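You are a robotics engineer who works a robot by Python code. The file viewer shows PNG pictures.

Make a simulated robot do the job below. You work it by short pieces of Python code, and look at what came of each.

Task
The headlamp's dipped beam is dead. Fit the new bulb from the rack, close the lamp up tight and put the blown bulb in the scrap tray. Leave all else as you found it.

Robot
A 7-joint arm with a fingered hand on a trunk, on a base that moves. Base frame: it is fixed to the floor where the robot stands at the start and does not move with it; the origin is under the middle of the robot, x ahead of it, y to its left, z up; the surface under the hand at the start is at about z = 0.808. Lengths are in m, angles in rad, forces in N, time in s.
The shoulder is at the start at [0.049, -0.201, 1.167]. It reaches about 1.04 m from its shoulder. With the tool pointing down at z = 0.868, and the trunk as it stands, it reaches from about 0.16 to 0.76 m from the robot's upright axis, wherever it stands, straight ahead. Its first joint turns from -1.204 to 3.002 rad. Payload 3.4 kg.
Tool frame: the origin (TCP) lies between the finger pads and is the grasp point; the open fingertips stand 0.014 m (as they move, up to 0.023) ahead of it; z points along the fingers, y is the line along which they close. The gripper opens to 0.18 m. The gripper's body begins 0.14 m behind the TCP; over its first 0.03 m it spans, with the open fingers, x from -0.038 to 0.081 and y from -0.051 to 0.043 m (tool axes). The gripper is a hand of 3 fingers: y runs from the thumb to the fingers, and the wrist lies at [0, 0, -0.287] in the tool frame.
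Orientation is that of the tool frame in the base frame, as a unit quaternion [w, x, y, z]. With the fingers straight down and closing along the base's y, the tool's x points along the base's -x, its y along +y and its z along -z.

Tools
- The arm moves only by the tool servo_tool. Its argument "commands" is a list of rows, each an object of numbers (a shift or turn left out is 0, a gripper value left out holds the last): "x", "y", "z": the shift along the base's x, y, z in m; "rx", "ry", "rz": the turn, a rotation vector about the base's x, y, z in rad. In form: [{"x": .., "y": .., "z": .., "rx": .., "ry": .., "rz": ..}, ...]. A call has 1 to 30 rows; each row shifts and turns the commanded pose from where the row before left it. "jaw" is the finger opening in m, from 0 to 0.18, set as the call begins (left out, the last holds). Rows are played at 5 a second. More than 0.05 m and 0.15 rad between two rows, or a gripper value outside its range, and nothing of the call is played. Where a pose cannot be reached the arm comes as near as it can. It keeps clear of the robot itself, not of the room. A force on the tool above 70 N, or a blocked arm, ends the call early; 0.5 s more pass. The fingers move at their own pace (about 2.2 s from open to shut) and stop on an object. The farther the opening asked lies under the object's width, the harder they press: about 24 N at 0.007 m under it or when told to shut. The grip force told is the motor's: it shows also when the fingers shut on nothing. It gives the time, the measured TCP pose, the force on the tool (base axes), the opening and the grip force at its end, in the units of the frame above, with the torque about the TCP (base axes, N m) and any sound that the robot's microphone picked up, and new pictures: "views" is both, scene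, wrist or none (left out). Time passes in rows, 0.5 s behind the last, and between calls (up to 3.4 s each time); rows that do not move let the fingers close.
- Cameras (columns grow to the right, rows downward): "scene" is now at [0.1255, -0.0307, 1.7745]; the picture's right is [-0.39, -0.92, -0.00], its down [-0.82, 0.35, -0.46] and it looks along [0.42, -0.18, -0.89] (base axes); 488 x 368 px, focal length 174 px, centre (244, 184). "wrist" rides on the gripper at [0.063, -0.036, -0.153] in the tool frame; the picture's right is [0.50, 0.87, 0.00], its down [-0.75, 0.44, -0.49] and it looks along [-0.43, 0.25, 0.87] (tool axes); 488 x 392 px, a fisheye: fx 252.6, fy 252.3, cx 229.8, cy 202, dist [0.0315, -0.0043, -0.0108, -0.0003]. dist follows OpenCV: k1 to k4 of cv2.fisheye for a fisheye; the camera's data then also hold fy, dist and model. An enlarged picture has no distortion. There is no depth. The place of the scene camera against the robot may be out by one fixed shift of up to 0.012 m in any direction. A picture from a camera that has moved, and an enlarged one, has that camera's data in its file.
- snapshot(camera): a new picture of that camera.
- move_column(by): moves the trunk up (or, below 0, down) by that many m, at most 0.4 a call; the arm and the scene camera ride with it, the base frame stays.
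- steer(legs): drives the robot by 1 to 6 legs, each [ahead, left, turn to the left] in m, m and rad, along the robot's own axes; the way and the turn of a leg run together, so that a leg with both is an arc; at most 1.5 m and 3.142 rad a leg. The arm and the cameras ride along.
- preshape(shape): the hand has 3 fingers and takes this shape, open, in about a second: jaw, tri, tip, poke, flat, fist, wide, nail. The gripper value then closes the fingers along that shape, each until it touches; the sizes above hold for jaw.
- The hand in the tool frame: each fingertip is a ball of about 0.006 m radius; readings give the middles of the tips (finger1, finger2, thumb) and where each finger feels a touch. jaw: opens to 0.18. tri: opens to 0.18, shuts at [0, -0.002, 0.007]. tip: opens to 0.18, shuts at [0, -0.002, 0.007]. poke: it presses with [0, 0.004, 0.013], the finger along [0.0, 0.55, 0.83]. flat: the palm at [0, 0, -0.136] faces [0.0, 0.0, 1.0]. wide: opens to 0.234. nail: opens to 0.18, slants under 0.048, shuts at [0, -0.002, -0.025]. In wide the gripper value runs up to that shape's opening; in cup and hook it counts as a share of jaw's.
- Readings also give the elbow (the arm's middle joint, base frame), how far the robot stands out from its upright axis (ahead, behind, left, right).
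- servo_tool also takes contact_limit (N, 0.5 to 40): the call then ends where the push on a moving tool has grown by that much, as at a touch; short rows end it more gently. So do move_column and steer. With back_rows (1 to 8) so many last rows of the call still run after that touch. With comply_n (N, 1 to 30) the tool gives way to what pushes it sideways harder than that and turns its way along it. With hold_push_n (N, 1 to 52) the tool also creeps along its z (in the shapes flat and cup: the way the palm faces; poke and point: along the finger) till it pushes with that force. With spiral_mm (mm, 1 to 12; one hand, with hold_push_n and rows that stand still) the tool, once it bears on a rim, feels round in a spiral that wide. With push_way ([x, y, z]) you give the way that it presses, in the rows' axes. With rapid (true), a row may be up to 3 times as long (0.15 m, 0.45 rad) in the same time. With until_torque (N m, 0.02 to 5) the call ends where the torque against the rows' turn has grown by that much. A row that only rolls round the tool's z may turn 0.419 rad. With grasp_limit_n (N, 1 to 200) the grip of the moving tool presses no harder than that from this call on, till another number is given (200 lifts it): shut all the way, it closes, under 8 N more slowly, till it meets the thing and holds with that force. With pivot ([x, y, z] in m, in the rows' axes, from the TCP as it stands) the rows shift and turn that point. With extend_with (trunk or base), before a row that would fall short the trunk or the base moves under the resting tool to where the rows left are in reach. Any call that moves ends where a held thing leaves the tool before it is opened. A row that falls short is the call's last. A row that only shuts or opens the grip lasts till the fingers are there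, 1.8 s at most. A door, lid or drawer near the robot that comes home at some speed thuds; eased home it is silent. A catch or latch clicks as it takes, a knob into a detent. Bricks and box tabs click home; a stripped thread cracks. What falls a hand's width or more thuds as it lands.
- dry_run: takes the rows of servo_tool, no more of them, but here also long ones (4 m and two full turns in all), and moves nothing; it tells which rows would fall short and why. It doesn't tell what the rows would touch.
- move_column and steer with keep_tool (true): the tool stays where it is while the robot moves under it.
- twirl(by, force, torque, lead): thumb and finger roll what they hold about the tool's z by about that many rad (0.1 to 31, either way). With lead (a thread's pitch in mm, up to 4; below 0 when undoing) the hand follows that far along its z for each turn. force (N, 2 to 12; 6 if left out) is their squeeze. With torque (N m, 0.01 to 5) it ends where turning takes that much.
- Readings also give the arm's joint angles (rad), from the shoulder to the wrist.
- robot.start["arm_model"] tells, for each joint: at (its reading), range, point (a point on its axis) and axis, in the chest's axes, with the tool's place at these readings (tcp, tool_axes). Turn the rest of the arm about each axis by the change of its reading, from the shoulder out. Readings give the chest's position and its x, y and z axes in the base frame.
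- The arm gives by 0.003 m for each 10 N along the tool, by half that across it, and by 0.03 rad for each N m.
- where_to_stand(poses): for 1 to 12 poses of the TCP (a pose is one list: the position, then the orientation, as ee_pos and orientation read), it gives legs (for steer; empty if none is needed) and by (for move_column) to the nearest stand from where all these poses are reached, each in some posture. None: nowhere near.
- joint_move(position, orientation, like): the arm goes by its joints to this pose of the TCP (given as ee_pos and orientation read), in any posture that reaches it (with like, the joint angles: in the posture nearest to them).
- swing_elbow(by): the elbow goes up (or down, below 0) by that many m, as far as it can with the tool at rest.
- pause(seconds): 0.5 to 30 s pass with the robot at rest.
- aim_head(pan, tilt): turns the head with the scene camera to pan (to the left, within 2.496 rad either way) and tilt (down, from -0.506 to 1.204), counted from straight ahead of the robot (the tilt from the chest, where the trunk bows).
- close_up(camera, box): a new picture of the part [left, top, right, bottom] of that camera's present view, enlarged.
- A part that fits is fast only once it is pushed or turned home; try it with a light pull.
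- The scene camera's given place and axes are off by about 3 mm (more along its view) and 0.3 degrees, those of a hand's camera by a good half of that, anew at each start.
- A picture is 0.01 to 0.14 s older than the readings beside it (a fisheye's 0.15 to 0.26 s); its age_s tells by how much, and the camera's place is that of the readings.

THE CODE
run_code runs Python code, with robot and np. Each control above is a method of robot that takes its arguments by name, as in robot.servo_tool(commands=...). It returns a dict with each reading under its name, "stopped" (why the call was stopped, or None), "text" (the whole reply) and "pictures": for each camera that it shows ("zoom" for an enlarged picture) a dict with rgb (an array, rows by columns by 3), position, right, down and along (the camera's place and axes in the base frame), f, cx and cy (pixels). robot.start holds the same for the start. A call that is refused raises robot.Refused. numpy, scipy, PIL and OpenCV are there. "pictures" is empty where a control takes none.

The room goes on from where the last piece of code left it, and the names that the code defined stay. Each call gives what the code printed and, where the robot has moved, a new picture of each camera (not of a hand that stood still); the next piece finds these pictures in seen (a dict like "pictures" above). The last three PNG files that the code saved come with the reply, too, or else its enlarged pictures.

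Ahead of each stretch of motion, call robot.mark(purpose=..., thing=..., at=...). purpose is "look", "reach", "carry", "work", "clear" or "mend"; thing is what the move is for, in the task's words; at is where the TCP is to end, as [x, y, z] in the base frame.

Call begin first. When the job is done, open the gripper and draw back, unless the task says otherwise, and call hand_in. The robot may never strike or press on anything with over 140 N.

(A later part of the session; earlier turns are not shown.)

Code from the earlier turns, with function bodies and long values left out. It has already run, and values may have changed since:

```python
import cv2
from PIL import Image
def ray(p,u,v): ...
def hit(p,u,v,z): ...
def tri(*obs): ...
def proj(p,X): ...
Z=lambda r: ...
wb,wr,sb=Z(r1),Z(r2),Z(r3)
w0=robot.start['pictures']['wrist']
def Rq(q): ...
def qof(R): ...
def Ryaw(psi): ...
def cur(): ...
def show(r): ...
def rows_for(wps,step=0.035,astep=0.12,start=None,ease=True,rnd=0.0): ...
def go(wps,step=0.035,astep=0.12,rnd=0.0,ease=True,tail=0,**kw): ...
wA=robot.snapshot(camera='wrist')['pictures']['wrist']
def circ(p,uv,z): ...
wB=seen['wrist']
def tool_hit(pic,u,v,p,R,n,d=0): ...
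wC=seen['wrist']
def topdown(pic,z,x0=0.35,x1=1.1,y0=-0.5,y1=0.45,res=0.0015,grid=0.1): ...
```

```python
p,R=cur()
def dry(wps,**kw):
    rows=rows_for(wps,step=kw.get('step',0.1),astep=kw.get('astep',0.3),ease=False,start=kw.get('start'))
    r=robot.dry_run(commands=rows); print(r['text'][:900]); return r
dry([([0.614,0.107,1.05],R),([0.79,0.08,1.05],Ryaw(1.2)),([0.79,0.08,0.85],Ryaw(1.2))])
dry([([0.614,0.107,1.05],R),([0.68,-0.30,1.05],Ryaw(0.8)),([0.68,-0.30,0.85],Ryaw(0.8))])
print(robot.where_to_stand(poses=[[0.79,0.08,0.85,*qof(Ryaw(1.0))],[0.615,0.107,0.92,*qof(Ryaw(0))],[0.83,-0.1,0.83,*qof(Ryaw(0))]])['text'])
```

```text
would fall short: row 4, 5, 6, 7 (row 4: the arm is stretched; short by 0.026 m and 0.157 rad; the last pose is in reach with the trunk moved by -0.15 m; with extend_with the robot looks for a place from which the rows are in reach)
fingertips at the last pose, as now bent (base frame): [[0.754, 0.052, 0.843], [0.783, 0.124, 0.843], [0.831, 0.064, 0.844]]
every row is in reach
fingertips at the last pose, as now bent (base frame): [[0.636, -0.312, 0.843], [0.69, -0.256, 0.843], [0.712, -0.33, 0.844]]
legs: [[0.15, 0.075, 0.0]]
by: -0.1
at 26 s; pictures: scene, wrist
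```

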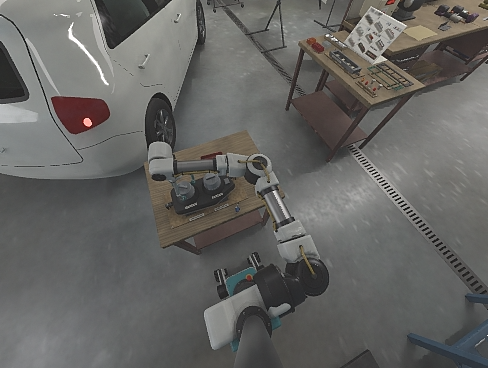

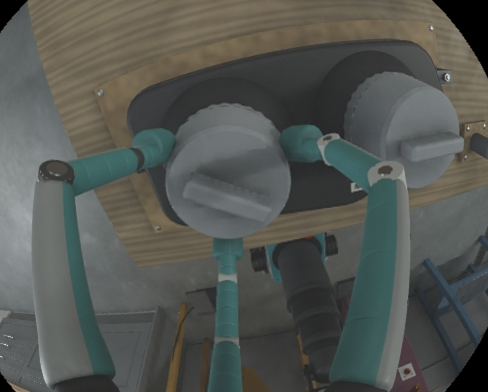

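```python
robot.mark(purpose='carry',thing='dipped beam cap',at=[0.68,-0.30,0.85])
r=show(robot.servo_tool(commands=[{'z':0.005}]*3,contact_limit=8))
if not r['stopped']:
    p,R=cur()
    r=go([([p[0],p[1],1.045],R),([0.625,0.02,1.06],Ryaw(1.8))],step=0.03,rnd=0.6)
```

```text
t 27.5 stopped: None pos [0.614  0.1072 0.9777] rot [-0.     -0.0102  2.3709] F [0.2, 0.8, -0.4] T [0.02, -0.05, -0.01] gap 0.0764 grip 24.1
  q [1.775, 0.108, -1.461, 1.431, 1.658, -1.703, -2.606] tips [[0.0395, 0.023, 0.007], [-0.0384, 0.0229, 0.0072], [0.0006, -0.0437, 0.0059]]
   {'touch': [[0.0373, 0.0213, 0.0066], [-0.0351, 0.0204, 0.0073], [-0.0001, -0.0401, 0.0072]], "joints allow a turn about the tool's z of": [6.109, -0.349]}
t 29.9 stopped: None pos [0.6262 0.0207 1.0596] rot [0.0069 0.0069 1.8033] F [-0.3, 0.2, -0.3] T [0.02, 0.03, 0.01] gap 0.0764 grip 24.3
  q [1.95, 0.262, -1.492, 1.452, 1.831, -1.758, -2.147] tips [[0.0388, 0.0233, 0.0068], [-0.0379, 0.0214, 0.0072], [0.0006, -0.0437, 0.0059]]
   {'touch': [[0.0373, 0.0206, 0.0068], [-0.0351, 0.0208, 0.0063], [0.0007, -0.0411, 0.007]], "joints allow a turn about the tool's z of": [5.585, -0.873]}
at 30 s; pictures: scene, wrist
```

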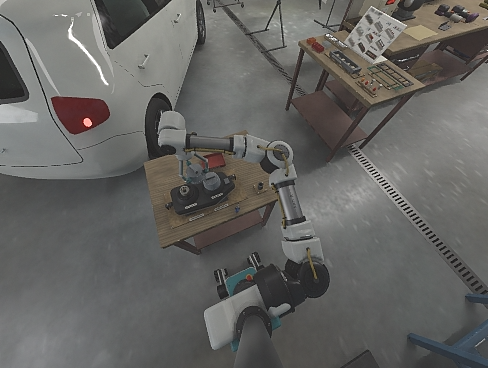

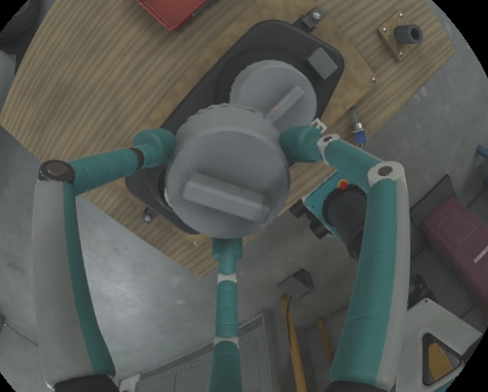

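```python
wD=seen['wrist']
sD1=Z(robot.close_up(camera='scene', box=[168,175,204,202]))
wD1=Z(robot.close_up(camera='wrist', box=[337,103,381,147]))
wD2=Z(robot.close_up(camera='wrist', box=[370,5,432,67]))
```

```text
at 30 s; pictures: 048_zoom.png, 049_zoom.png, 050_zoom.png
```

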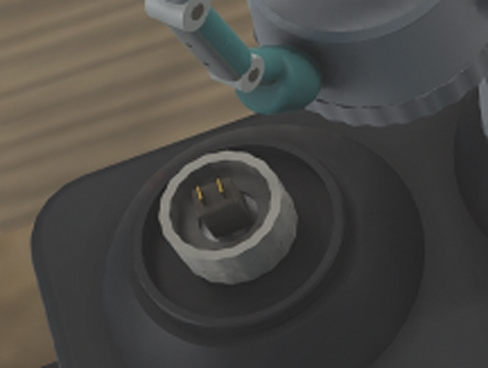

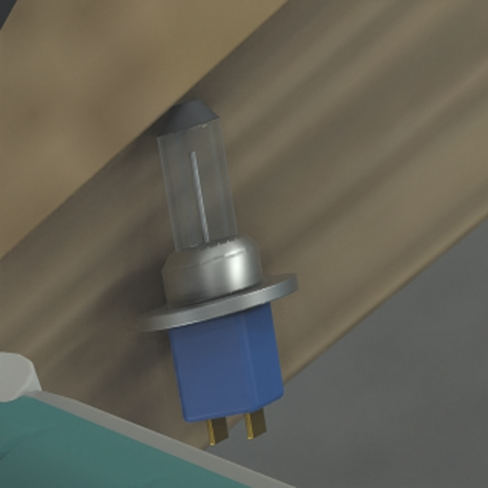

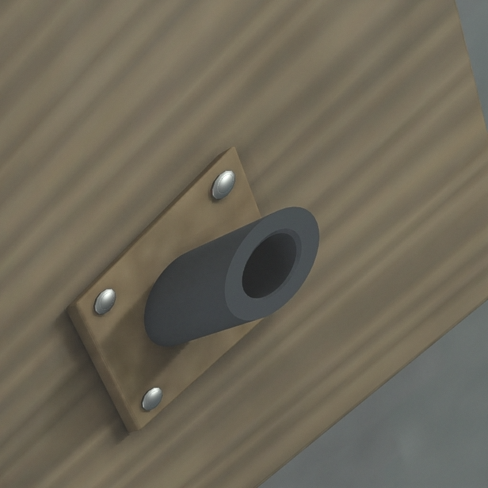

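```python
print([hit(wr,*a,0.812) for a in [(262,224),(352,279),(341,367)]])
print([hit(wD2,*a,0.812) for a in [(224,185),(105,301),(152,398)]])
print(tri((wr,352,279),(wD2,152,398)),tri((wr,341,367),(wD2,105,301)))
print('hole',tri((wr,249,277),(wD2,272,264)))
print('plate bottom corner',tri((wr,363,392),(wD2,69,313)), 'top',tri((wr,357,388),(wD2,75,306)))
```

```text
[array([ 0.5027, -0.3351,  0.812 ]), array([ 0.502 , -0.2832,  0.812 ]), array([ 0.5537, -0.2831,  0.812 ])]
[array([ 0.5557, -0.3317,  0.812 ]), array([ 0.556 , -0.2798,  0.812 ]), array([ 0.5044, -0.28  ,  0.812 ])]
(array([ 0.5024, -0.2838,  0.8085]), [0.0014, 0.0014]) (array([ 0.5545, -0.284 ,  0.808 ]), [0.0015, 0.0015])
hole (array([ 0.5282, -0.3105,  0.8487]), [0.001, 0.001])
plate bottom corner (array([ 0.5622, -0.271 ,  0.8059]), [0.0008, 0.0008]) top (array([ 0.5621, -0.2752,  0.8047]), [0.0012, 0.0012])
at 30 s; pictures: none, as the robot has not moved
```

```python
CAPPARK=np.array([0.69,-0.31])
r=go([([0.665,-0.20,1.05],Ryaw(0.9)),([*CAPPARK,0.98],Ryaw(0.3)),([*CAPPARK,0.865],Ryaw(0.2))],step=0.04,rnd=1.0)
wE=robot.snapshot(camera='wrist')['pictures']['wrist']
r=show(robot.servo_tool(commands=[{'z':-0.004}]*12,contact_limit=3))
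```

```text
t 33.8 stopped: None pos [ 0.6894 -0.3106  0.8651] rot [-0.002   0.004   0.1924] F [0.6, -0.4, -0.1] T [-0.01, 0.03, 0.0] gap 0.0764 grip 24.7
  q [1.747, 0.766, -1.724, 1.44, 1.635, -1.485, -1.1] tips [[0.0388, 0.0233, 0.0068], [-0.0382, 0.0232, 0.0068], [0.0006, -0.0437, 0.0059]]
   {'touch': [[0.0368, 0.0208, 0.0072], [-0.0344, 0.0216, 0.0069], [0.0002, -0.0403, 0.0068]], "joints allow a turn about the tool's z of": [4.014, -1.745]}
t 35.9 stopped: stopped in row 8: the force on the tool changed by as much as was asked; the commanded pose now lies on the row's line, as far along as the tool got pos [ 0.6901 -0.3105  0.8425] rot [-0.002   0.002   0.1944] F [-0.6, 0.0, -0.1] T [0.02, -0.01, 0.0] gap 0.0765 grip 23.7
  q [1.721, 0.766, -1.744, 1.436, 1.625, -1.443, -1.103] tips [[0.0389, 0.0219, 0.0073], [-0.0384, 0.0214, 0.0072], [0.0006, -0.0437, 0.0059]]
   {'touch': [[0.0364, 0.0211, 0.0071], [-0.0354, 0.0213, 0.0074], [0.0003, -0.0412, 0.0077]], "joints allow a turn about the tool's z of": [4.014, -1.745], 'stopped in row 8': "the force on the tool changed by as much as was asked; the commanded pose now lies on the row's line, as far along as the tool got"}
at 36 s; pictures: scene, wrist
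```

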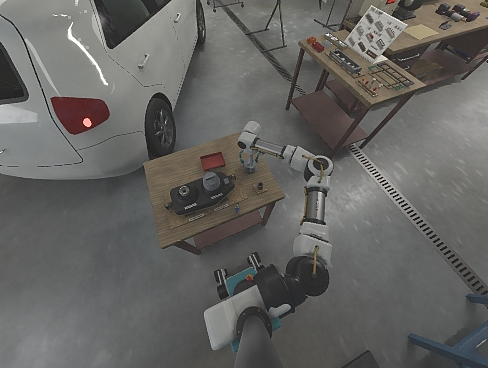

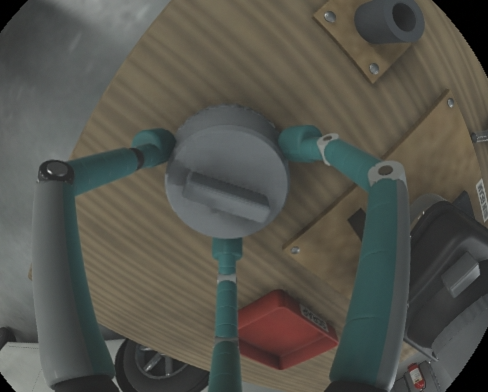

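```python
PARK_CAP=cur()
wF=seen['wrist']; sF=seen['scene']
sF1=Z(robot.close_up(camera='scene', box=[170,179,200,202]))
wF1=Z(robot.close_up(camera='wrist', box=[310,0,440,95]))
sF2=Z(robot.close_up(camera='scene', box=[222,197,252,220]))
```

```text
at 36 s; pictures: 055_zoom.png, 056_zoom.png, 057_zoom.png
```

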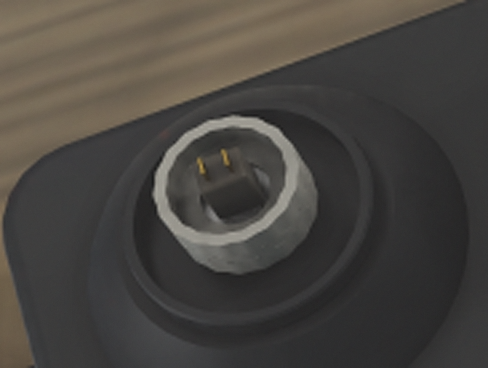

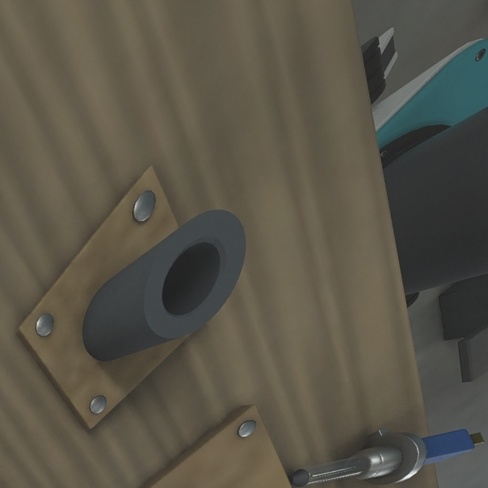

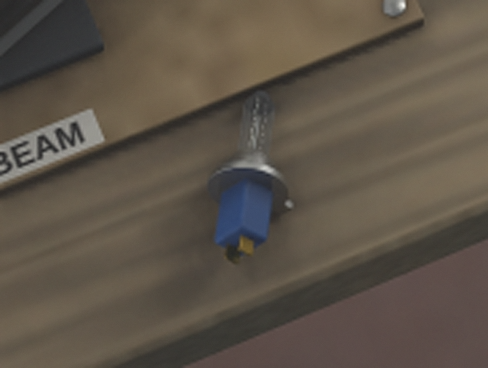

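```python
wF2=Z(robot.close_up(camera='wrist', box=[450,108,488,168]))
print(proj(wF,[[0.43,-0.118,0.82],[0.486,-0.147,0.805]]))
wF3=Z(robot.close_up(camera='wrist', box=[440,100,488,148]))
print({a:b for a,b in wF2.items() if a!='rgb'})
```

```text
[[507.2104 128.0217]
 [471.5115 134.7316]]
{'position': array([ 0.6372, -0.3592,  0.9981]), 'right': array([-0.6595,  0.7517,  0.0013]), 'down': array([0.6551, 0.5739, 0.4914]), 'along': array([ 0.3686,  0.3249, -0.871 ]), 'f': 864.5, 'cx': -1008.2, 'cy': 594.2, 'age_s': 0.165}
at 36 s; pictures: 058_zoom.png, 059_zoom.png
```

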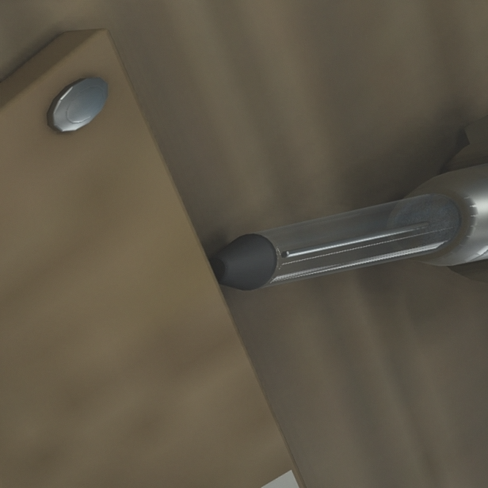

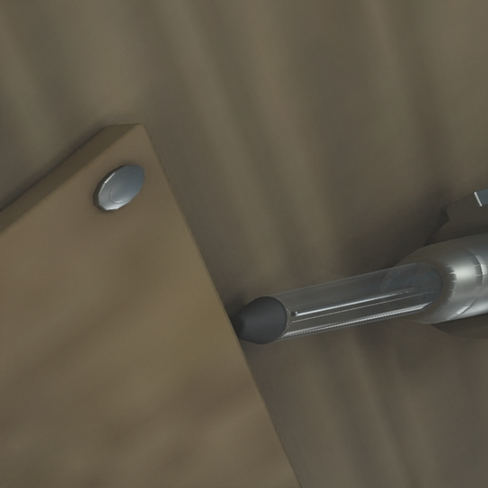

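```python
for z in (0.93,0.94,0.95): print(z,circ(sF1,[(230,116),(178,132),(154,185),(175,230),(220,246),(275,225),(300,175),(280,132)],z))
robot.mark(purpose='clear',thing='dipped beam cap',at=[0.69,-0.31,0.91])
p,R=cur()
r=show(robot.servo_tool(commands=[{'x':0},{'z':0.004},{'z':0.015},{'z':0.025},{'z':0.025}],jaw=0.10))
robot.mark(purpose='reach',thing='retaining collar',at=[0.615,0.107,0.995])
r=go([([0.675,-0.24,1.04],Ryaw(-0.5)),([0.63,0.03,1.045],Ryaw(-2.0)),([0.615,0.107,0.995],Ryaw(-2.6))],step=0.04,astep=0.145,rnd=1.5,jaw=0.075)
```

```text
0.93 (array([0.6194, 0.109 ]), np.float64(0.0244), 0.00088)
0.94 (array([0.6135, 0.1073]), np.float64(0.0241), 0.00087)
0.95 (array([0.6077, 0.1056]), np.float64(0.0238), 0.00086)
t 38.2 stopped: None pos [ 0.6895 -0.3093  0.9106] rot [0.     0.002  0.1944] F [0.0, -0.8, 0.4] T [0.0, 0.0, 0.0] gap 0.0988 grip 0.1
  q [1.799, 0.77, -1.686, 1.44, 1.663, -1.562, -1.101] tips [[0.0488, 0.0278, 0.0072], [-0.0493, 0.028, 0.0065], [-0.0001, -0.0572, 0.0071]]
   {"joints allow a turn about the tool's z of": [4.189, -1.745]}
t 42.9 stopped: None pos [0.6153 0.1047 0.9959] rot [-0.0027  0.0054 -2.6012] F [-0.3, -0.5, -0.1] T [-0.05, 0.03, -0.01] gap 0.0754 grip 0.0
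  q [2.073, 0.075, -1.799, 1.389, 2.005, -1.463, 2.274] tips [[0.038, 0.0227, 0.0063], [-0.0373, 0.0225, 0.007], [0.0003, -0.0431, 0.0077]]
   {"joints allow a turn about the tool's z of": [1.047, -5.236]}
at 43 s; pictures: scene, wrist
```

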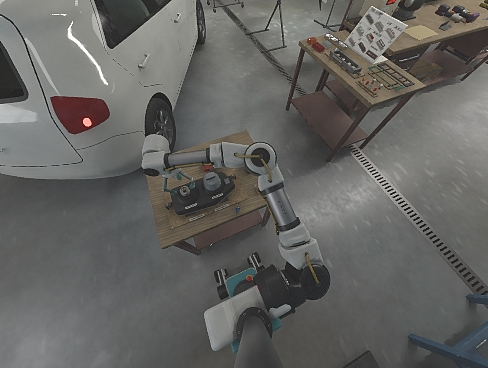

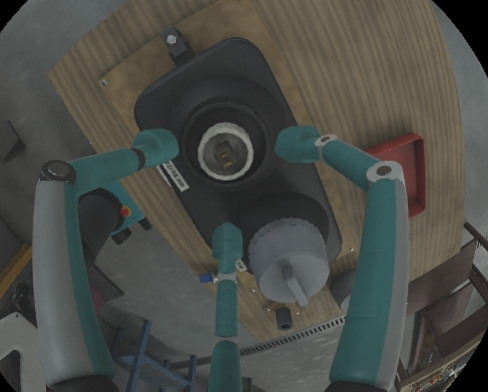

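```python
wG=seen['wrist']
wG1=Z(robot.close_up(camera='wrist', box=[176,95,276,195]))
wG2=Z(robot.close_up(camera='wrist', box=[192,118,260,186]))
wG3=Z(robot.close_up(camera='wrist', box=[195,255,245,305]))
```

```text
at 43 s; pictures: 063_zoom.png, 064_zoom.png, 065_zoom.png
```

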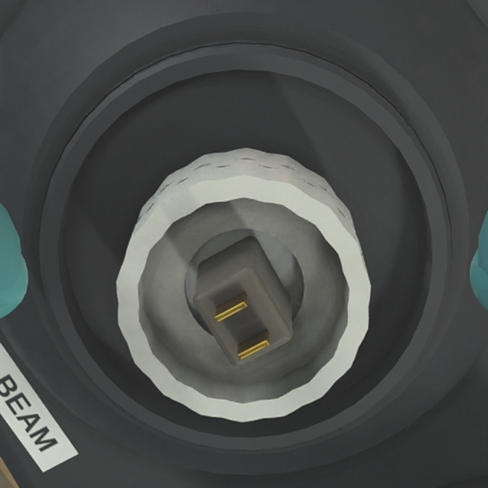

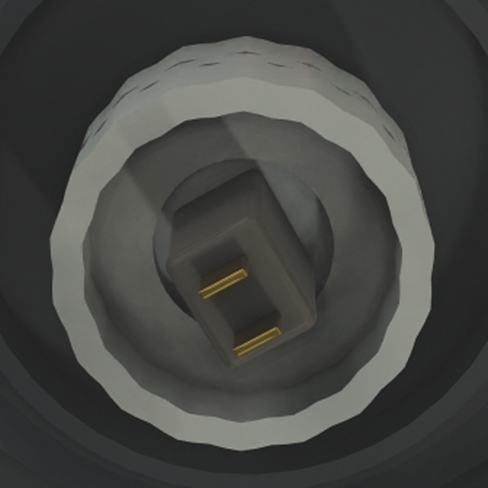

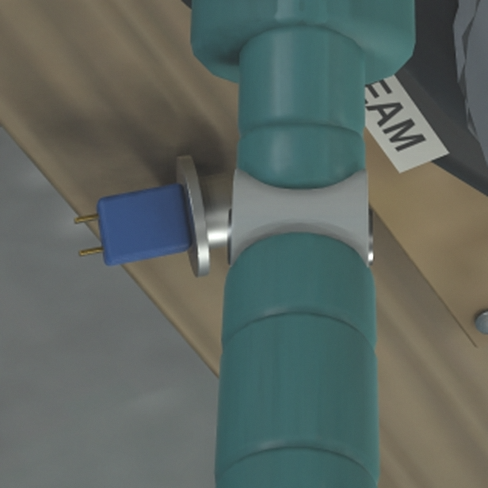

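```python
co=[(245,77),(150,99),(75,165),(50,240),(68,340),(130,416),(240,450),(352,418),(418,345),(435,247),(412,165),(340,100)]
cs=[(230,116),(178,132),(154,185),(175,230),(220,246),(275,225),(300,175),(280,132)]
for z in (0.925,0.93,0.935,0.94,0.945): print('collar',z,circ(wG2,co,z),circ(sF1,cs,z))
rim=[(245,54),(130,88),(62,175),(48,270),(85,370),(170,440),(245,452),(330,435),(405,365),(440,260),(420,165),(350,84)]
rs=[(235,100),(155,138),(127,215),(150,285),(235,324),(320,295),(370,215),(350,140),(300,105)]
for z in (0.90,0.905,0.91,0.915,0.92): print('rim',z,circ(wG1,rim,z),circ(sF1,rs,z))
bot=[(245,37),(185,46),(130,76),(310,48),(365,83),(400,135),(92,130)]
for z in (0.90,0.905,0.91,0.915,0.92): print('bot',z,circ(wG2,bot,z))
hole=[(245,158),(190,178),(160,215),(152,245),(170,295),(300,183),(330,230),(325,280)]
for z in (0.91,0.915,0.92,0.925): print('hole',z,circ(wG2,hole,z))
print('pins',tri((wG2,225,285),(sF1,200,157)),tri((wG2,258,343),(sF1,225,149)))
```

```text
collar 0.925 (array([0.6105, 0.1039]), np.float64(0.0264), 0.00019) (array([0.6223, 0.1098]), np.float64(0.0246), 0.00088)
collar 0.93 (array([0.6114, 0.1053]), np.float64(0.0258), 0.00019) (array([0.6194, 0.109 ]), np.float64(0.0244), 0.00088)
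collar 0.935 (array([0.6123, 0.1067]), np.float64(0.0252), 0.00018) (array([0.6164, 0.1081]), np.float64(0.0243), 0.00087)
collar 0.94 (array([0.6132, 0.1082]), np.float64(0.0246), 0.00018) (array([0.6135, 0.1073]), np.float64(0.0241), 0.00087)
collar 0.945 (array([0.6142, 0.1096]), np.float64(0.024), 0.00018) (array([0.6106, 0.1064]), np.float64(0.024), 0.00086)
rim 0.9 (array([0.6097, 0.1036]), np.float64(0.0448), 0.00069) (array([0.6233, 0.11  ]), np.float64(0.0427), 0.00146)
rim 0.905 (array([0.6105, 0.1049]), np.float64(0.044), 0.00067) (array([0.6204, 0.1092]), np.float64(0.0424), 0.00146)
rim 0.91 (array([0.6114, 0.1062]), np.float64(0.0431), 0.00066) (array([0.6176, 0.1084]), np.float64(0.0422), 0.00145)
rim 0.915 (array([0.6122, 0.1075]), np.float64(0.0422), 0.00064) (array([0.6147, 0.1076]), np.float64(0.042), 0.00144)
rim 0.92 (array([0.613 , 0.1088]), np.float64(0.0413), 0.00063) (array([0.6119, 0.1067]), np.float64(0.0417), 0.00143)
bot 0.9 (array([0.6109, 0.1049]), np.float64(0.0252), 0.00015)
bot 0.905 (array([0.6118, 0.1061]), np.float64(0.0247), 0.00015)
bot 0.91 (array([0.6126, 0.1074]), np.float64(0.0242), 0.00015)
bot 0.915 (array([0.6134, 0.1087]), np.float64(0.0237), 0.00014)
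bot 0.92 (array([0.6142, 0.11  ]), np.float64(0.0232), 0.00014)
hole 0.91 (array([0.6095, 0.1028]), np.float64(0.0128), 0.00017)
hole 0.915 (array([0.6104, 0.1041]), np.float64(0.0125), 0.00017)
hole 0.92 (array([0.6112, 0.1055]), np.float64(0.0123), 0.00017)
hole 0.925 (array([0.6121, 0.1069]), np.float64(0.012), 0.00016)
pins (array([0.6143, 0.1115, 0.9565]), [0.0013, 0.0013]) (array([0.6141, 0.1033, 0.9562]), [0.0013, 0.0013])
at 43 s; pictures: none, as the robot has not moved
```

```python
AX=np.array([0.6145,0.1080])
robot.mark(purpose='reach',thing='retaining collar',at=[*AX,0.939])
r=go([([AX[0],AX[1]-0.0008,0.939],Ryaw(-2.6))],step=0.018,jaw=0.068)
r=show(robot.servo_tool(commands=[{'x':0}]*3,jaw=0.03))
```

```text
t 44.4 stopped: None pos [0.6152 0.1081 0.9391] rot [ 0.0054 -0.0027 -2.5987] F [-0.3, 0.6, -0.8] T [0.01, 0.01, -0.04] gap 0.0672 grip 0.1
  q [2.018, 0.072, -1.861, 1.438, 1.95, -1.372, 2.307] tips [[0.0347, 0.0204, 0.0089], [-0.0347, 0.0205, 0.0071], [0.0002, -0.0404, 0.0064]]
   {"joints allow a turn about the tool's z of": [1.047, -5.236]}
t 45.8 stopped: None pos [0.6151 0.1074 0.9391] rot [ 0.0027 -0.0027 -2.5968] F [-1.1, 1.7, 0.8] T [0.0, 0.02, 0.03] gap 0.0421 grip 24.0
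  q [2.016, 0.072, -1.861, 1.44, 1.95, -1.37, 2.307] tips [[0.0236, 0.0126, 0.0074], [-0.0218, 0.0132, 0.0072], [0.0001, -0.0256, 0.0055]]
   {'mean force': [-0.35, 0.58, 0.01], 'touch': [[0.0206, 0.0119, 0.0071], [-0.0196, 0.0113, 0.0065], [0.0003, -0.0232, 0.006]], "joints allow a turn about the tool's z of": [1.047, -5.236]}
at 46 s; pictures: scene, wrist
```

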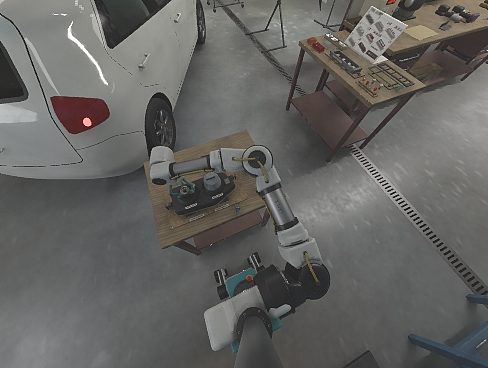

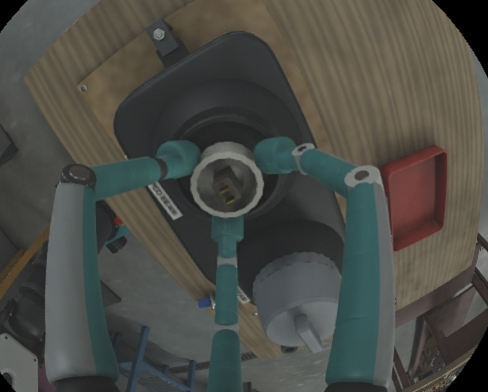

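```python
wH0=Z(robot.close_up(camera='wrist', box=[182,135,274,227]))
robot.mark(purpose='work',thing='retaining collar',at=[0.615,0.1075,0.942])
r=show(robot.servo_tool(commands=[{'rz':0.04},{'rz':0.08},{'rz':0.12}]+[{'rz':0.16,'z':0.0003}]*9+[{'rz':0.08}],until_torque=0.9))
wH1=Z(robot.close_up(camera='wrist', box=[182,135,274,227]))
```

```text
t 48.9 stopped: None pos [0.6139 0.1077 0.9414] rot [ 0.0062  0.0021 -0.8405] F [0.5, -1.8, -3.2] T [0.0, -0.03, -0.01] gap 0.0427 grip 24.4
  q [1.901, 0.106, -1.712, 1.452, 1.812, -1.482, 0.586] tips [[0.0234, 0.0147, 0.0064], [-0.0224, 0.0137, 0.0068], [0.0001, -0.0256, 0.0055]]
   {'touch': [[0.0197, 0.0124, 0.0073], [-0.02, 0.0127, 0.0062], [-0.0004, -0.0227, 0.0065]], "joints allow a turn about the tool's z of": [2.967, -3.491]}
at 49 s; pictures: scene, wrist, 069_zoom.png, 071_zoom.png
```

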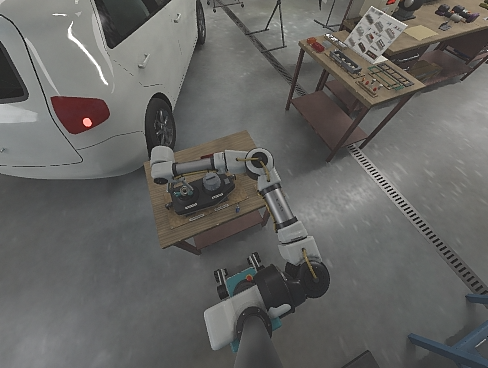

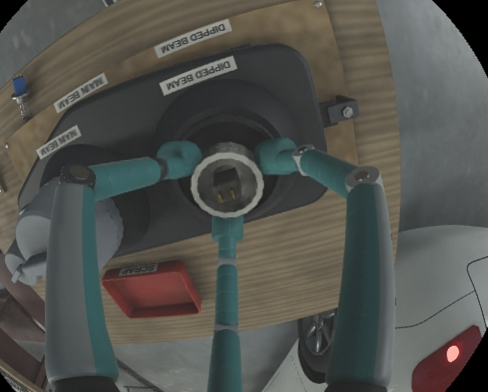

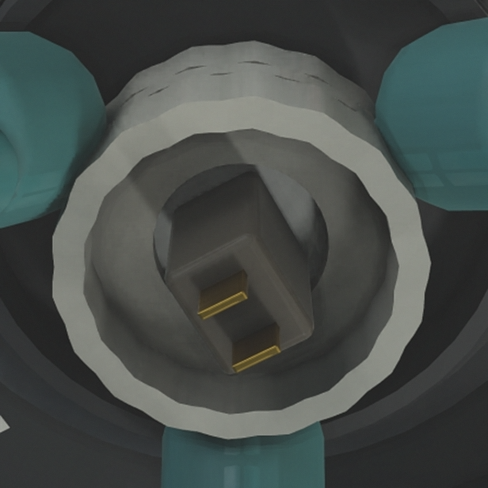

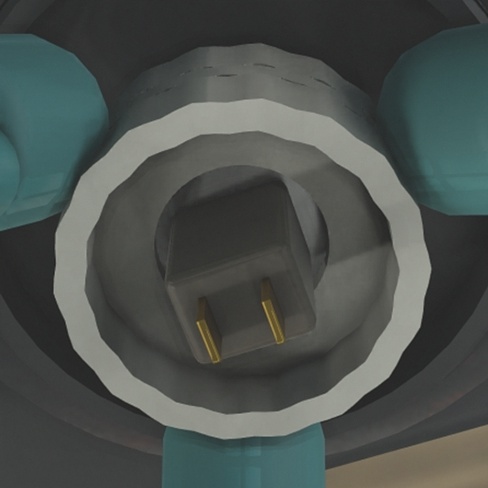

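```python
r=show(robot.servo_tool(commands=[{'rz':0.12,'z':0.0003}]+[{'rz':0.25,'z':0.00015}]*12+[{'rz':0.12}]+[{'x':0}]*2,until_torque=0.5))
```

```text
t 52.2 stopped: None pos [0.6143 0.108  0.9423] rot [-0.0026  0.0051  2.3988] F [0.4, 1.1, -6.7] T [0.01, 0.03, 0.0] gap 0.0435 grip 23.9
  q [1.77, 0.112, -1.539, 1.449, 1.662, -1.63, -2.627] tips [[0.0231, 0.0133, 0.0069], [-0.0227, 0.0129, 0.007], [0.0001, -0.0256, 0.0055]]
   {'mean force': [0.62, 0.13, -6.13], 'touch': [[0.0201, 0.0119, 0.0068], [-0.0195, 0.0109, 0.0071], [0.0005, -0.0231, 0.0063]], "joints allow a turn about the tool's z of": [5.76, -0.349]}
at 52 s; pictures: scene, wrist
```

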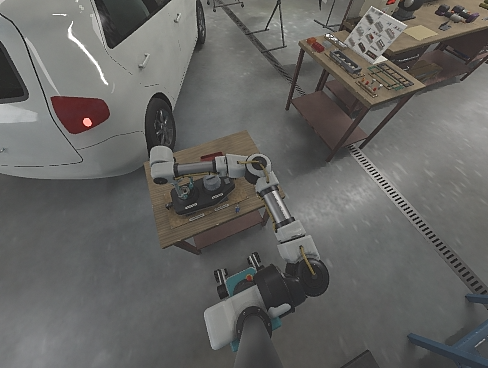

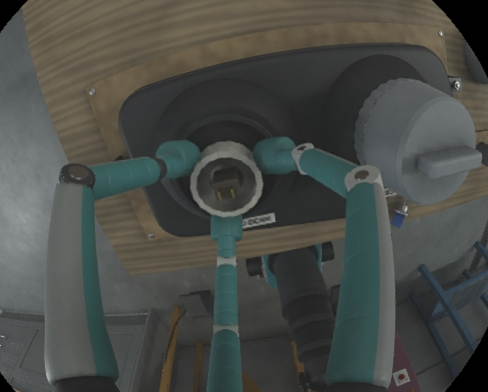

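```python
r=show(robot.servo_tool(commands=[{'x':0},{'x':0,'z':-0.002},{'rz':-0.2}]+[{'rz':-0.4}]*12+[{'rz':-0.2}],jaw=0.062))
r=show(robot.servo_tool(commands=[{'x':0}]*3,jaw=0.03))
r=show(robot.servo_tool(commands=[{'rz':0.12,'z':0.001},{'rz':0.25,'z':0.0008}]+[{'rz':0.25,'z':0.00015}]*9+[{'rz':0.12,'z':0.0001}]+[{'x':0}]*2,until_torque=0.5))
```

```text
t 57.7 stopped: None pos [0.6139 0.1082 0.9422] rot [ 0.0028 -0.0028 -2.8021] F [-0.1, 0.8, -0.3] T [-0.01, 0.01, 0.0] gap 0.0619 grip 0.0
  q [1.993, 0.084, -1.806, 1.443, 1.911, -1.419, 2.525] tips [[0.0331, 0.0186, 0.0061], [-0.0332, 0.0191, 0.0075], [-0.0003, -0.0369, 0.0073]]
   {"joints allow a turn about the tool's z of": [0.524, -5.411]}
t 59.0 stopped: None pos [0.6138 0.1089 0.9408] rot [ 0.0028 -0.0028 -2.7998] F [-1.3, 2.6, 0.7] T [-0.04, -0.05, 0.01] gap 0.0417 grip 23.9
  q [1.993, 0.082, -1.806, 1.443, 1.911, -1.419, 2.524] tips [[0.024, 0.0139, 0.0069], [-0.0223, 0.0145, 0.007], [-0.0006, -0.0247, 0.0062]]
   {'mean force': [-0.08, 0.98, -0.01], 'touch': [[0.021, 0.0121, 0.0072], [-0.02, 0.0122, 0.0075], [0.0003, -0.0206, 0.0069]], "joints allow a turn about the tool's z of": [0.524, -5.411]}
t 62.0 stopped: None pos [0.6158 0.1064 0.9426] rot [ 0.01   0.002 -0.06 ] F [2.2, -2.4, -4.1] T [0.02, -0.01, -0.01] gap 0.0415 grip 23.7
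  q [1.859, 0.12, -1.613, 1.459, 1.751, -1.566, -0.175] tips [[0.0232, 0.0118, 0.0071], [-0.0224, 0.0132, 0.0065], [-0.0006, -0.0247, 0.0062]]
   {'mean force': [2.41, -2.67, -4.21], 'touch': [[0.0196, 0.0122, 0.0072], [-0.0195, 0.0118, 0.007], [-0.0002, -0.0219, 0.006]], "joints allow a turn about the tool's z of": [3.665, -2.793]}
at 62 s; pictures: scene, wrist
```

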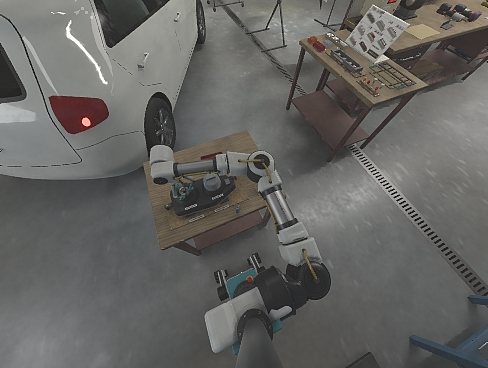

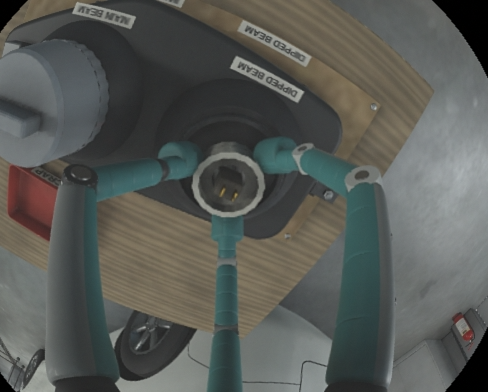

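```python
r=show(robot.servo_tool(commands=[{'rz':0.12,'z':0.0002}]+[{'rz':0.25,'z':0.00013}]*9+[{'rz':0.1}]+[{'x':0}]*2,until_torque=0.5))
```

```text
t 64.6 stopped: None pos [0.6145 0.1084 0.9454] rot [0.0052 0.0026 2.4095] F [1.1, 0.8, 0.4] T [-0.03, -0.01, -0.02] gap 0.0415 grip 23.2
  q [1.77, 0.112, -1.51, 1.443, 1.66, -1.656, -2.641] tips [[0.0236, 0.013, 0.0072], [-0.0217, 0.013, 0.0058], [-0.0007, -0.0258, 0.0059]]
   {'mean force': [0.64, 0.72, 0.25], 'touch': [[0.0208, 0.0125, 0.0071], [-0.019, 0.0117, 0.006], [0.0005, -0.0225, 0.006]], "joints allow a turn about the tool's z of": [5.76, -0.349]}
at 65 s; pictures: scene, wrist
```

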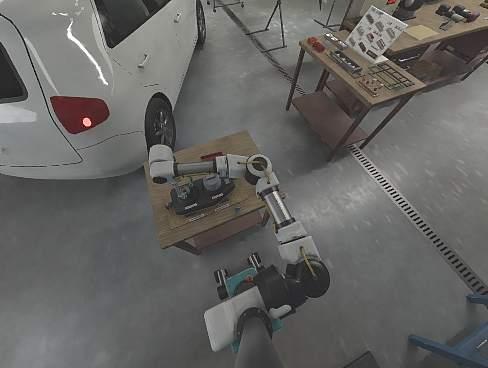

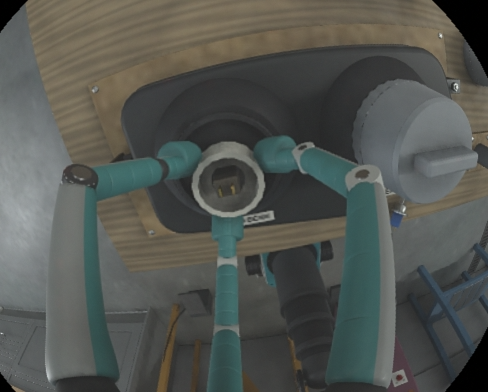

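```python
COLPARK=np.array([0.463,0.15])
COL_FREE=cur()
robot.mark(purpose='carry',thing='retaining collar',at=[*COLPARK,0.83])
r=show(robot.servo_tool(commands=[{'z':0.005}]*10,contact_limit=5))
wI=robot.snapshot(camera='wrist')['pictures']['wrist']
wI1=Z(robot.close_up(camera='wrist', box=[176,100,286,220]))
p,R=cur()
print(robot.dry_run(commands=rows_for([([0.60,0.11,1.0],R),([*COLPARK,0.97],Ryaw(1.5)),([*COLPARK,0.83],Ryaw(1.2))],ease=False))['text'])
```

```text
t 67.1 stopped: None pos [0.6143 0.1078 0.9952] rot [0.0052 0.0026 2.4095] F [0.0, 0.6, -0.3] T [0.01, 0.0, 0.04] gap 0.0416 grip 24.5
  q [1.826, 0.096, -1.454, 1.407, 1.703, -1.728, -2.649] tips [[0.0223, 0.0131, 0.0078], [-0.0217, 0.013, 0.0058], [-0.0007, -0.0258, 0.0059]]
   {'touch': [[0.02, 0.0123, 0.0065], [-0.0194, 0.0109, 0.0059], [-0.0003, -0.0214, 0.0064]], "joints allow a turn about the tool's z of": [6.109, -0.349]}
every row is in reach
fingertips at the last pose, as now bent (base frame): [[0.442, 0.134, 0.824], [0.458, 0.176, 0.824], [0.486, 0.142, 0.825]]
at 67 s; pictures: scene, wrist, 083_zoom.png
```

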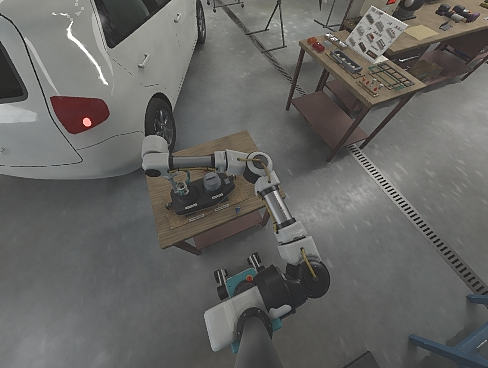

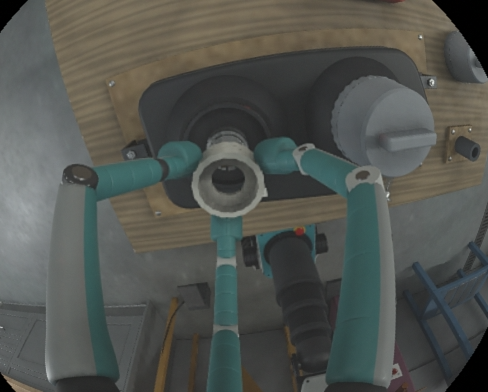

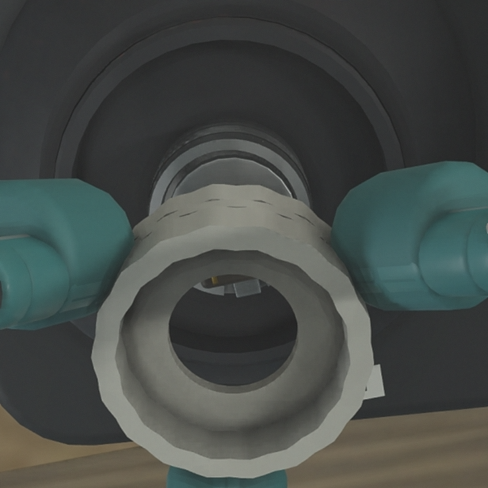

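```python
r=go([([0.50,0.14,0.99],Ryaw(1.5)),([*COLPARK,0.93],Ryaw(0.8)),([*COLPARK,0.845],Ryaw(0.524))],step=0.035,astep=0.145,rnd=1.2)
wJ=robot.snapshot(camera='wrist')['pictures']['wrist']
r=show(robot.servo_tool(commands=[{'z':-0.004}]*9,contact_limit=3))
```

```text
t 70.6 stopped: None pos [0.4631 0.1516 0.8465] rot [0.     0.0061 0.5258] F [-1.0, -0.5, -0.6] T [0.0, -0.01, 0.02] gap 0.0416 grip 24.1
  q [1.787, 0.103, -1.733, 1.894, 1.632, -1.396, -0.321] tips [[0.0223, 0.0131, 0.0078], [-0.0217, 0.013, 0.0058], [-0.0007, -0.0258, 0.0059]]
   {'touch': [[0.0206, 0.0126, 0.0066], [-0.0199, 0.0107, 0.006], [0.0002, -0.0212, 0.0053]], "joints allow a turn about the tool's z of": [3.316, -2.618]}
t 73.0 stopped: stopped in row 9: the force on the tool changed by as much as was asked; the commanded pose now lies on the row's line, as far along as the tool got pos [0.462  0.1507 0.817 ] rot [0.     0.0061 0.5258] F [-0.7, 0.0, 0.3] T [-0.04, -0.02, 0.0] gap 0.0416 grip 24.6
  q [1.742, 0.099, -1.77, 1.887, 1.576, -1.37, -0.318] tips [[0.0232, 0.012, 0.0065], [-0.0217, 0.013, 0.0058], [0.0005, -0.0251, 0.0075]]
   {'touch': [[0.0218, 0.0112, 0.007], [-0.0194, 0.0108, 0.0056], [0.0001, -0.0211, 0.0076]], "joints allow a turn about the tool's z of": [3.316, -2.618], 'stopped in row 9': "the force on the tool changed by as much as was asked; the commanded pose now lies on the row's line, as far along as the tool got"}
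at 73 s; pictures: scene, wrist
```

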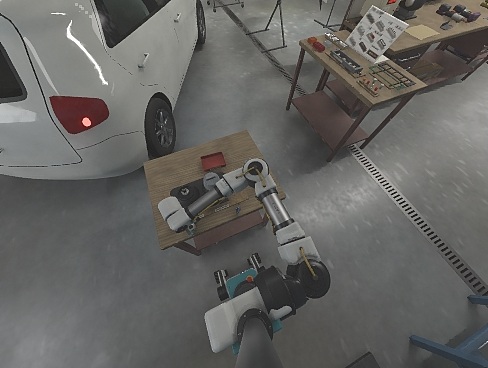

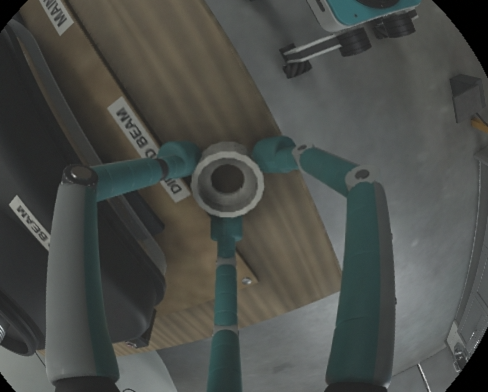

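```python
wK=seen['wrist']; PARK_COL=cur()
wK1=Z(robot.close_up(camera='wrist', box=[176,100,286,220]))
sK1=Z(robot.close_up(camera='scene', box=[176,215,206,238]))
sK2=Z(robot.close_up(camera='scene', box=[172,181,198,201]))
print(hit(wK,248,282,0.808),hit(wK,248,282,0.80), tri((wK,248,282),(wG,104,82),(wI,157,213)))
```

```text
[0.5017 0.2511 0.808 ] [0.5053 0.2591 0.8   ] (array([0.5002, 0.2516, 0.8099]), [0.0021, 0.0024, 0.0013])
at 73 s; pictures: 090_zoom.png, 091_zoom.png, 092_zoom.png
```

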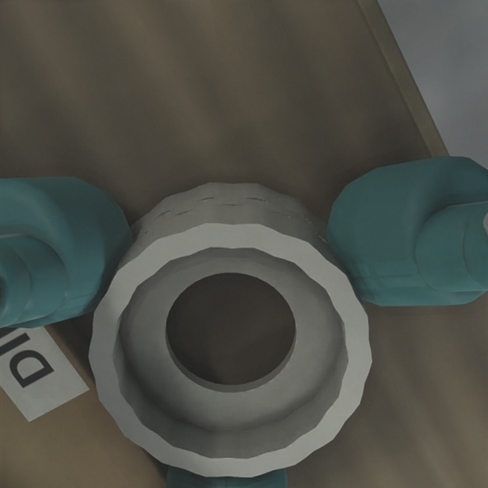

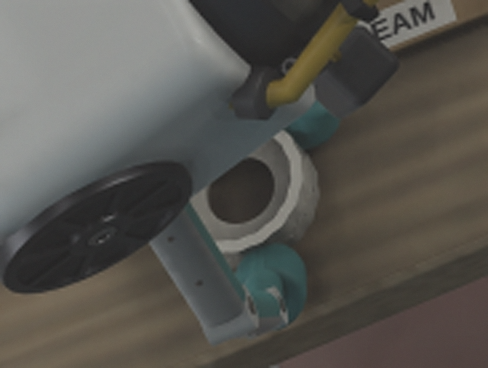

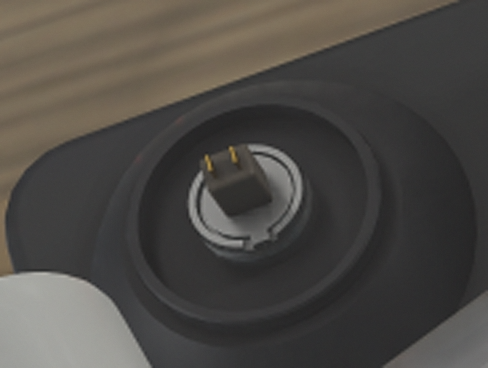

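```python
top=[(235,224),(150,247),(100,300),(89,360),(110,422),(165,466),(232,477),(300,463),(350,420),(371,352),(352,288),(300,240)]
bot=[(235,182),(200,185),(165,200),(140,222),(270,188),(300,205),(322,232)]
for z in (0.815,0.82,0.825,0.83): print('top',z,circ(wK1,top,z))
for z in (0.79,0.795,0.80,0.805,0.81): print('bot',z,circ(wK1,bot,z))
print(cur()[0])
```

```text
top 0.815 (array([0.4673, 0.1535]), np.float64(0.0253), 0.0002)
top 0.82 (array([0.4661, 0.1514]), np.float64(0.0245), 0.0002)
top 0.825 (array([0.4649, 0.1493]), np.float64(0.0237), 0.00019)
top 0.83 (array([0.4636, 0.1472]), np.float64(0.0229), 0.00018)
bot 0.79 (array([0.4658, 0.1502]), np.float64(0.0219), 0.00013)
bot 0.795 (array([0.4648, 0.1485]), np.float64(0.0213), 0.00013)
bot 0.8 (array([0.4638, 0.1467]), np.float64(0.0207), 0.00012)
bot 0.805 (array([0.4628, 0.145 ]), np.float64(0.0201), 0.00012)
bot 0.81 (array([0.4617, 0.1433]), np.float64(0.0195), 0.00012)
[0.462  0.1507 0.817 ]
at 73 s; pictures: none, as the robot has not moved
```

```python
robot.mark(purpose='clear',thing='retaining collar',at=[0.462,0.15,0.87])
r=show(robot.servo_tool(commands=[{'x':0},{'z':0.003},{'z':0.015},{'z':0.03}],jaw=0.062))
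robot.mark(purpose='reach',thing='blown bulb',at=[*AX,0.99])
r=go([([0.48,0.145,0.97],Ryaw(0.35)),([0.57,0.115,1.0],Ryaw(0.1)),([*AX,0.99],Ryaw(0.0))],step=0.035,rnd=1.2,jaw=0.045)
wL=robot.snapshot(camera='wrist')['pictures']['wrist']
wL1=Z(robot.close_up(camera='wrist', box=[196,115,262,181]))
```

```text
t 75.3 stopped: None pos [0.4628 0.1503 0.8649] rot [0.     0.0061 0.5258] F [-0.4, -0.2, -0.4] T [-0.02, 0.0, -0.01] gap 0.0622 grip 0.0
  q [1.798, 0.112, -1.695, 1.899, 1.655, -1.429, -0.326] tips [[0.0324, 0.018, 0.0069], [-0.0317, 0.0187, 0.0067], [0.0, -0.0368, 0.0068]]
   {"joints allow a turn about the tool's z of": [3.316, -2.618]}
t 77.5 stopped: None pos [0.6157 0.1089 0.9881] rot [-0.004  0.     0.   ] F [-0.3, 0.3, -0.3] T [0.0, 0.02, 0.01] gap 0.0447 grip 0.0
  q [1.915, 0.094, -1.604, 1.4, 1.81, -1.609, -0.264] tips [[0.0249, 0.0141, 0.0069], [-0.0245, 0.0139, 0.0071], [-0.0003, -0.0289, 0.0069]]
   {"joints allow a turn about the tool's z of": [3.665, -2.618]}
at 78 s; pictures: scene, wrist, 096_zoom.png
```

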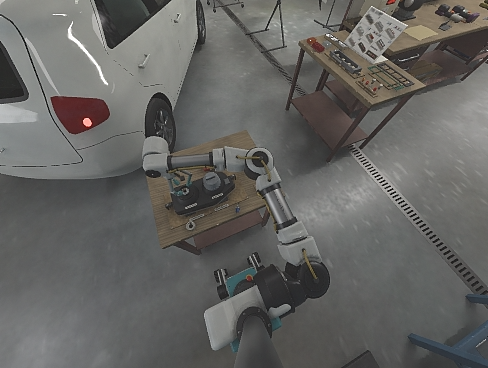

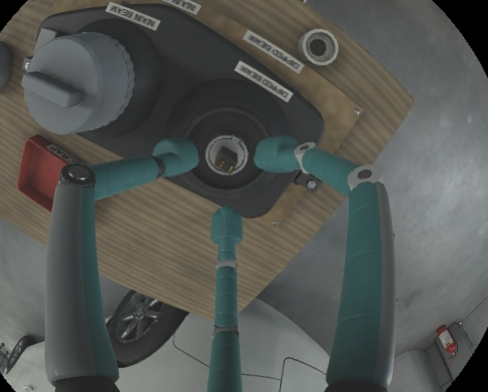

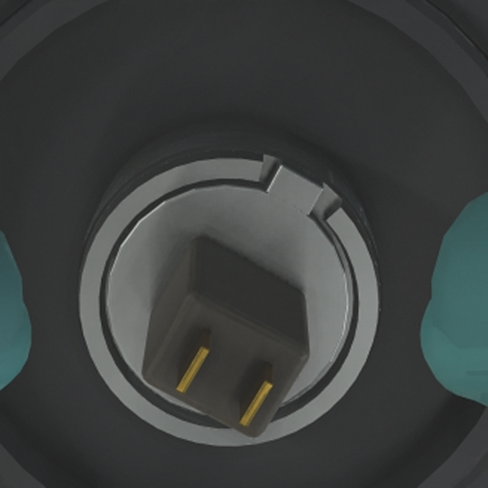

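```python
print('pins',tri((wL1,194,369),(wG2,258,343),(wH1,208,343)),tri((wL1,257,404),(wG2,225,285),(wH1,273,320)))
print('pins',tri((wL1,194,369),(wG2,258,343)),tri((wL1,257,404),(wG2,225,285)))
seat=[(230,157),(160,174),(105,220),(79,295),(100,378),(160,430),(235,446),(310,425),(362,375),(380,300),(365,238)]
fl=[(230,186),(175,196),(125,238),(107,295),(120,350),(300,392),(335,355),(350,300),(338,250)]
for z in (0.92,0.925,0.93): print(z,circ(wL1,seat,z),circ(wL1,fl,z))
for z in (0.945,0.95):
    c=np.array([hit(wL1,u,v,z) for u,v in [(189,290),(310,352),(258,438),(140,374)]]);print(c,c.mean(0),[np.linalg.norm(c[i]-c[i-1]) for i in range(4)], np.degrees(np.arctan2(*(c[1]-c[0]+c[2]-c[3])[1::-1])))
print('base corners',hit(wL1,199,235,0.926),hit(wL1,305,291,0.926))
print('tab',[hit(wL1,u,v,0.926) for u,v in [(281,166),(324,188),(309,215),(267,193)]])
print('notch',[hit(wL1,u,v,0.926) for u,v in [(264,160),(260,180),(338,202),(323,218)]])
```

```text
pins (array([0.6161, 0.1029, 0.961 ]), [0.0024, 0.0036, 0.0012]) (array([0.6162, 0.1109, 0.9605]), [0.0024, 0.0034, 0.0011])
pins (array([0.616 , 0.1032, 0.9594]), [0.0029, 0.0029]) (array([0.6161, 0.1113, 0.9594]), [0.0029, 0.0029])
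0.92 (array([0.6218, 0.1072]), np.float64(0.0198), 0.00011) (array([0.6214, 0.1068]), np.float64(0.0158), 0.00015)
0.925 (array([0.6203, 0.1065]), np.float64(0.0194), 0.00011) (array([0.6199, 0.106 ]), np.float64(0.0155), 0.00015)
0.93 (array([0.6188, 0.1057]), np.float64(0.0189), 0.00011) (array([0.6184, 0.1053]), np.float64(0.0151), 0.00015)
[[0.6148 0.0982 0.945 ]
 [0.6142 0.1143 0.945 ]
 [0.6268 0.1144 0.945 ]
 [0.6268 0.0981 0.945 ]] [0.6206 0.1062 0.945 ] [np.float64(0.011985675564985178), np.float64(0.016113220953806042), np.float64(0.012599648891981738), np.float64(0.016322781731792076)] 90.85556414024948
[[0.6133 0.0975 0.95  ]
 [0.6127 0.1132 0.95  ]
 [0.625  0.1134 0.95  ]
 [0.6249 0.0975 0.95  ]] [0.619  0.1054 0.95  ] [np.float64(0.011685132045301461), np.float64(0.015709178302005498), np.float64(0.012283709852564016), np.float64(0.015913484296190477)] 90.85556414024931
base corners [0.6137 0.0982 0.926 ] [0.6132 0.1135 0.926 ]
tab [array([0.601 , 0.1028, 0.926 ]), array([0.6007, 0.1088, 0.926 ]), array([0.6046, 0.1089, 0.926 ]), array([0.6048, 0.103 , 0.926 ])]
notch [array([0.6015, 0.1006, 0.926 ]), array([0.6038, 0.1014, 0.926 ]), array([0.6013, 0.1112, 0.926 ]), array([0.604 , 0.1106, 0.926 ])]
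at 78 s; pictures: none, as the robot has not moved
```

```python
pics=dict(w0=w0,wA=wA,wB=wB,wC=wC,wD=wD,wE=wE,wF=wF,wG=wG,wI=wI,wJ=wJ,wK=wK,wL=wL)
F0=np.array([[0.5008,-0.208,0.81],[0.500,0.2516,0.81],[0.715,0.251,0.81],[0.715,-0.208,0.81],[0.503,-0.283,0.808],[0.555,-0.283,0.808],[0.503,-0.334,0.808],[0.555,-0.334,0.808]])
tiles=[];cand=[]
for n,pc in pics.items():
    row=[]
    for j,X in enumerate(F0):
        u,v=proj(pc,X)[0]
        t=np.zeros((96,96,3),np.uint8)
        if 8<u<480 and 8<v<384:
            u0,v0=int(round(u))-8,int(round(v))-8
            c=pc['rgb'][v0:v0+16,u0:u0+16].astype(float)
            t=cv2.resize(c,(96,96),interpolation=cv2.INTER_CUBIC).clip(0,255).astype(np.uint8)
            sc=c[...,2]/(c[...,0]+5)   # steel is bluer than the wood
            sc=sc-np.median(sc); g=cv2.GaussianBlur(sc,(0,0),1.2); g[:2]=g[-2:]=0; g[:,:2]=g[:,-2:]=0
            iy,ix=np.unravel_index(g.argmax(),g.shape)
            yy,xx=np.mgrid[:16,:16]; w=np.clip(sc-0.3*g.max(),0,None)*(np.hypot(yy-iy,xx-ix)<5)
            if w.sum()>0:
                cx,cy=(w*xx).sum()/w.sum(),(w*yy).sum()/w.sum()
                cand.append((n,j,u0+cx,v0+cy)); cv2.circle(t,(int((cx+.5)*6),int((cy+.5)*6)),2,(255,0,0),-1)
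        cv2.putText(t,n+str(j),(1,10),0,0.35,(255,255,0)); row.append(t)
    tiles.append(np.hstack(row))
Image.fromarray(np.vstack(tiles)).save('cal.png')
```

```text
at 78 s; pictures: cal.png
```

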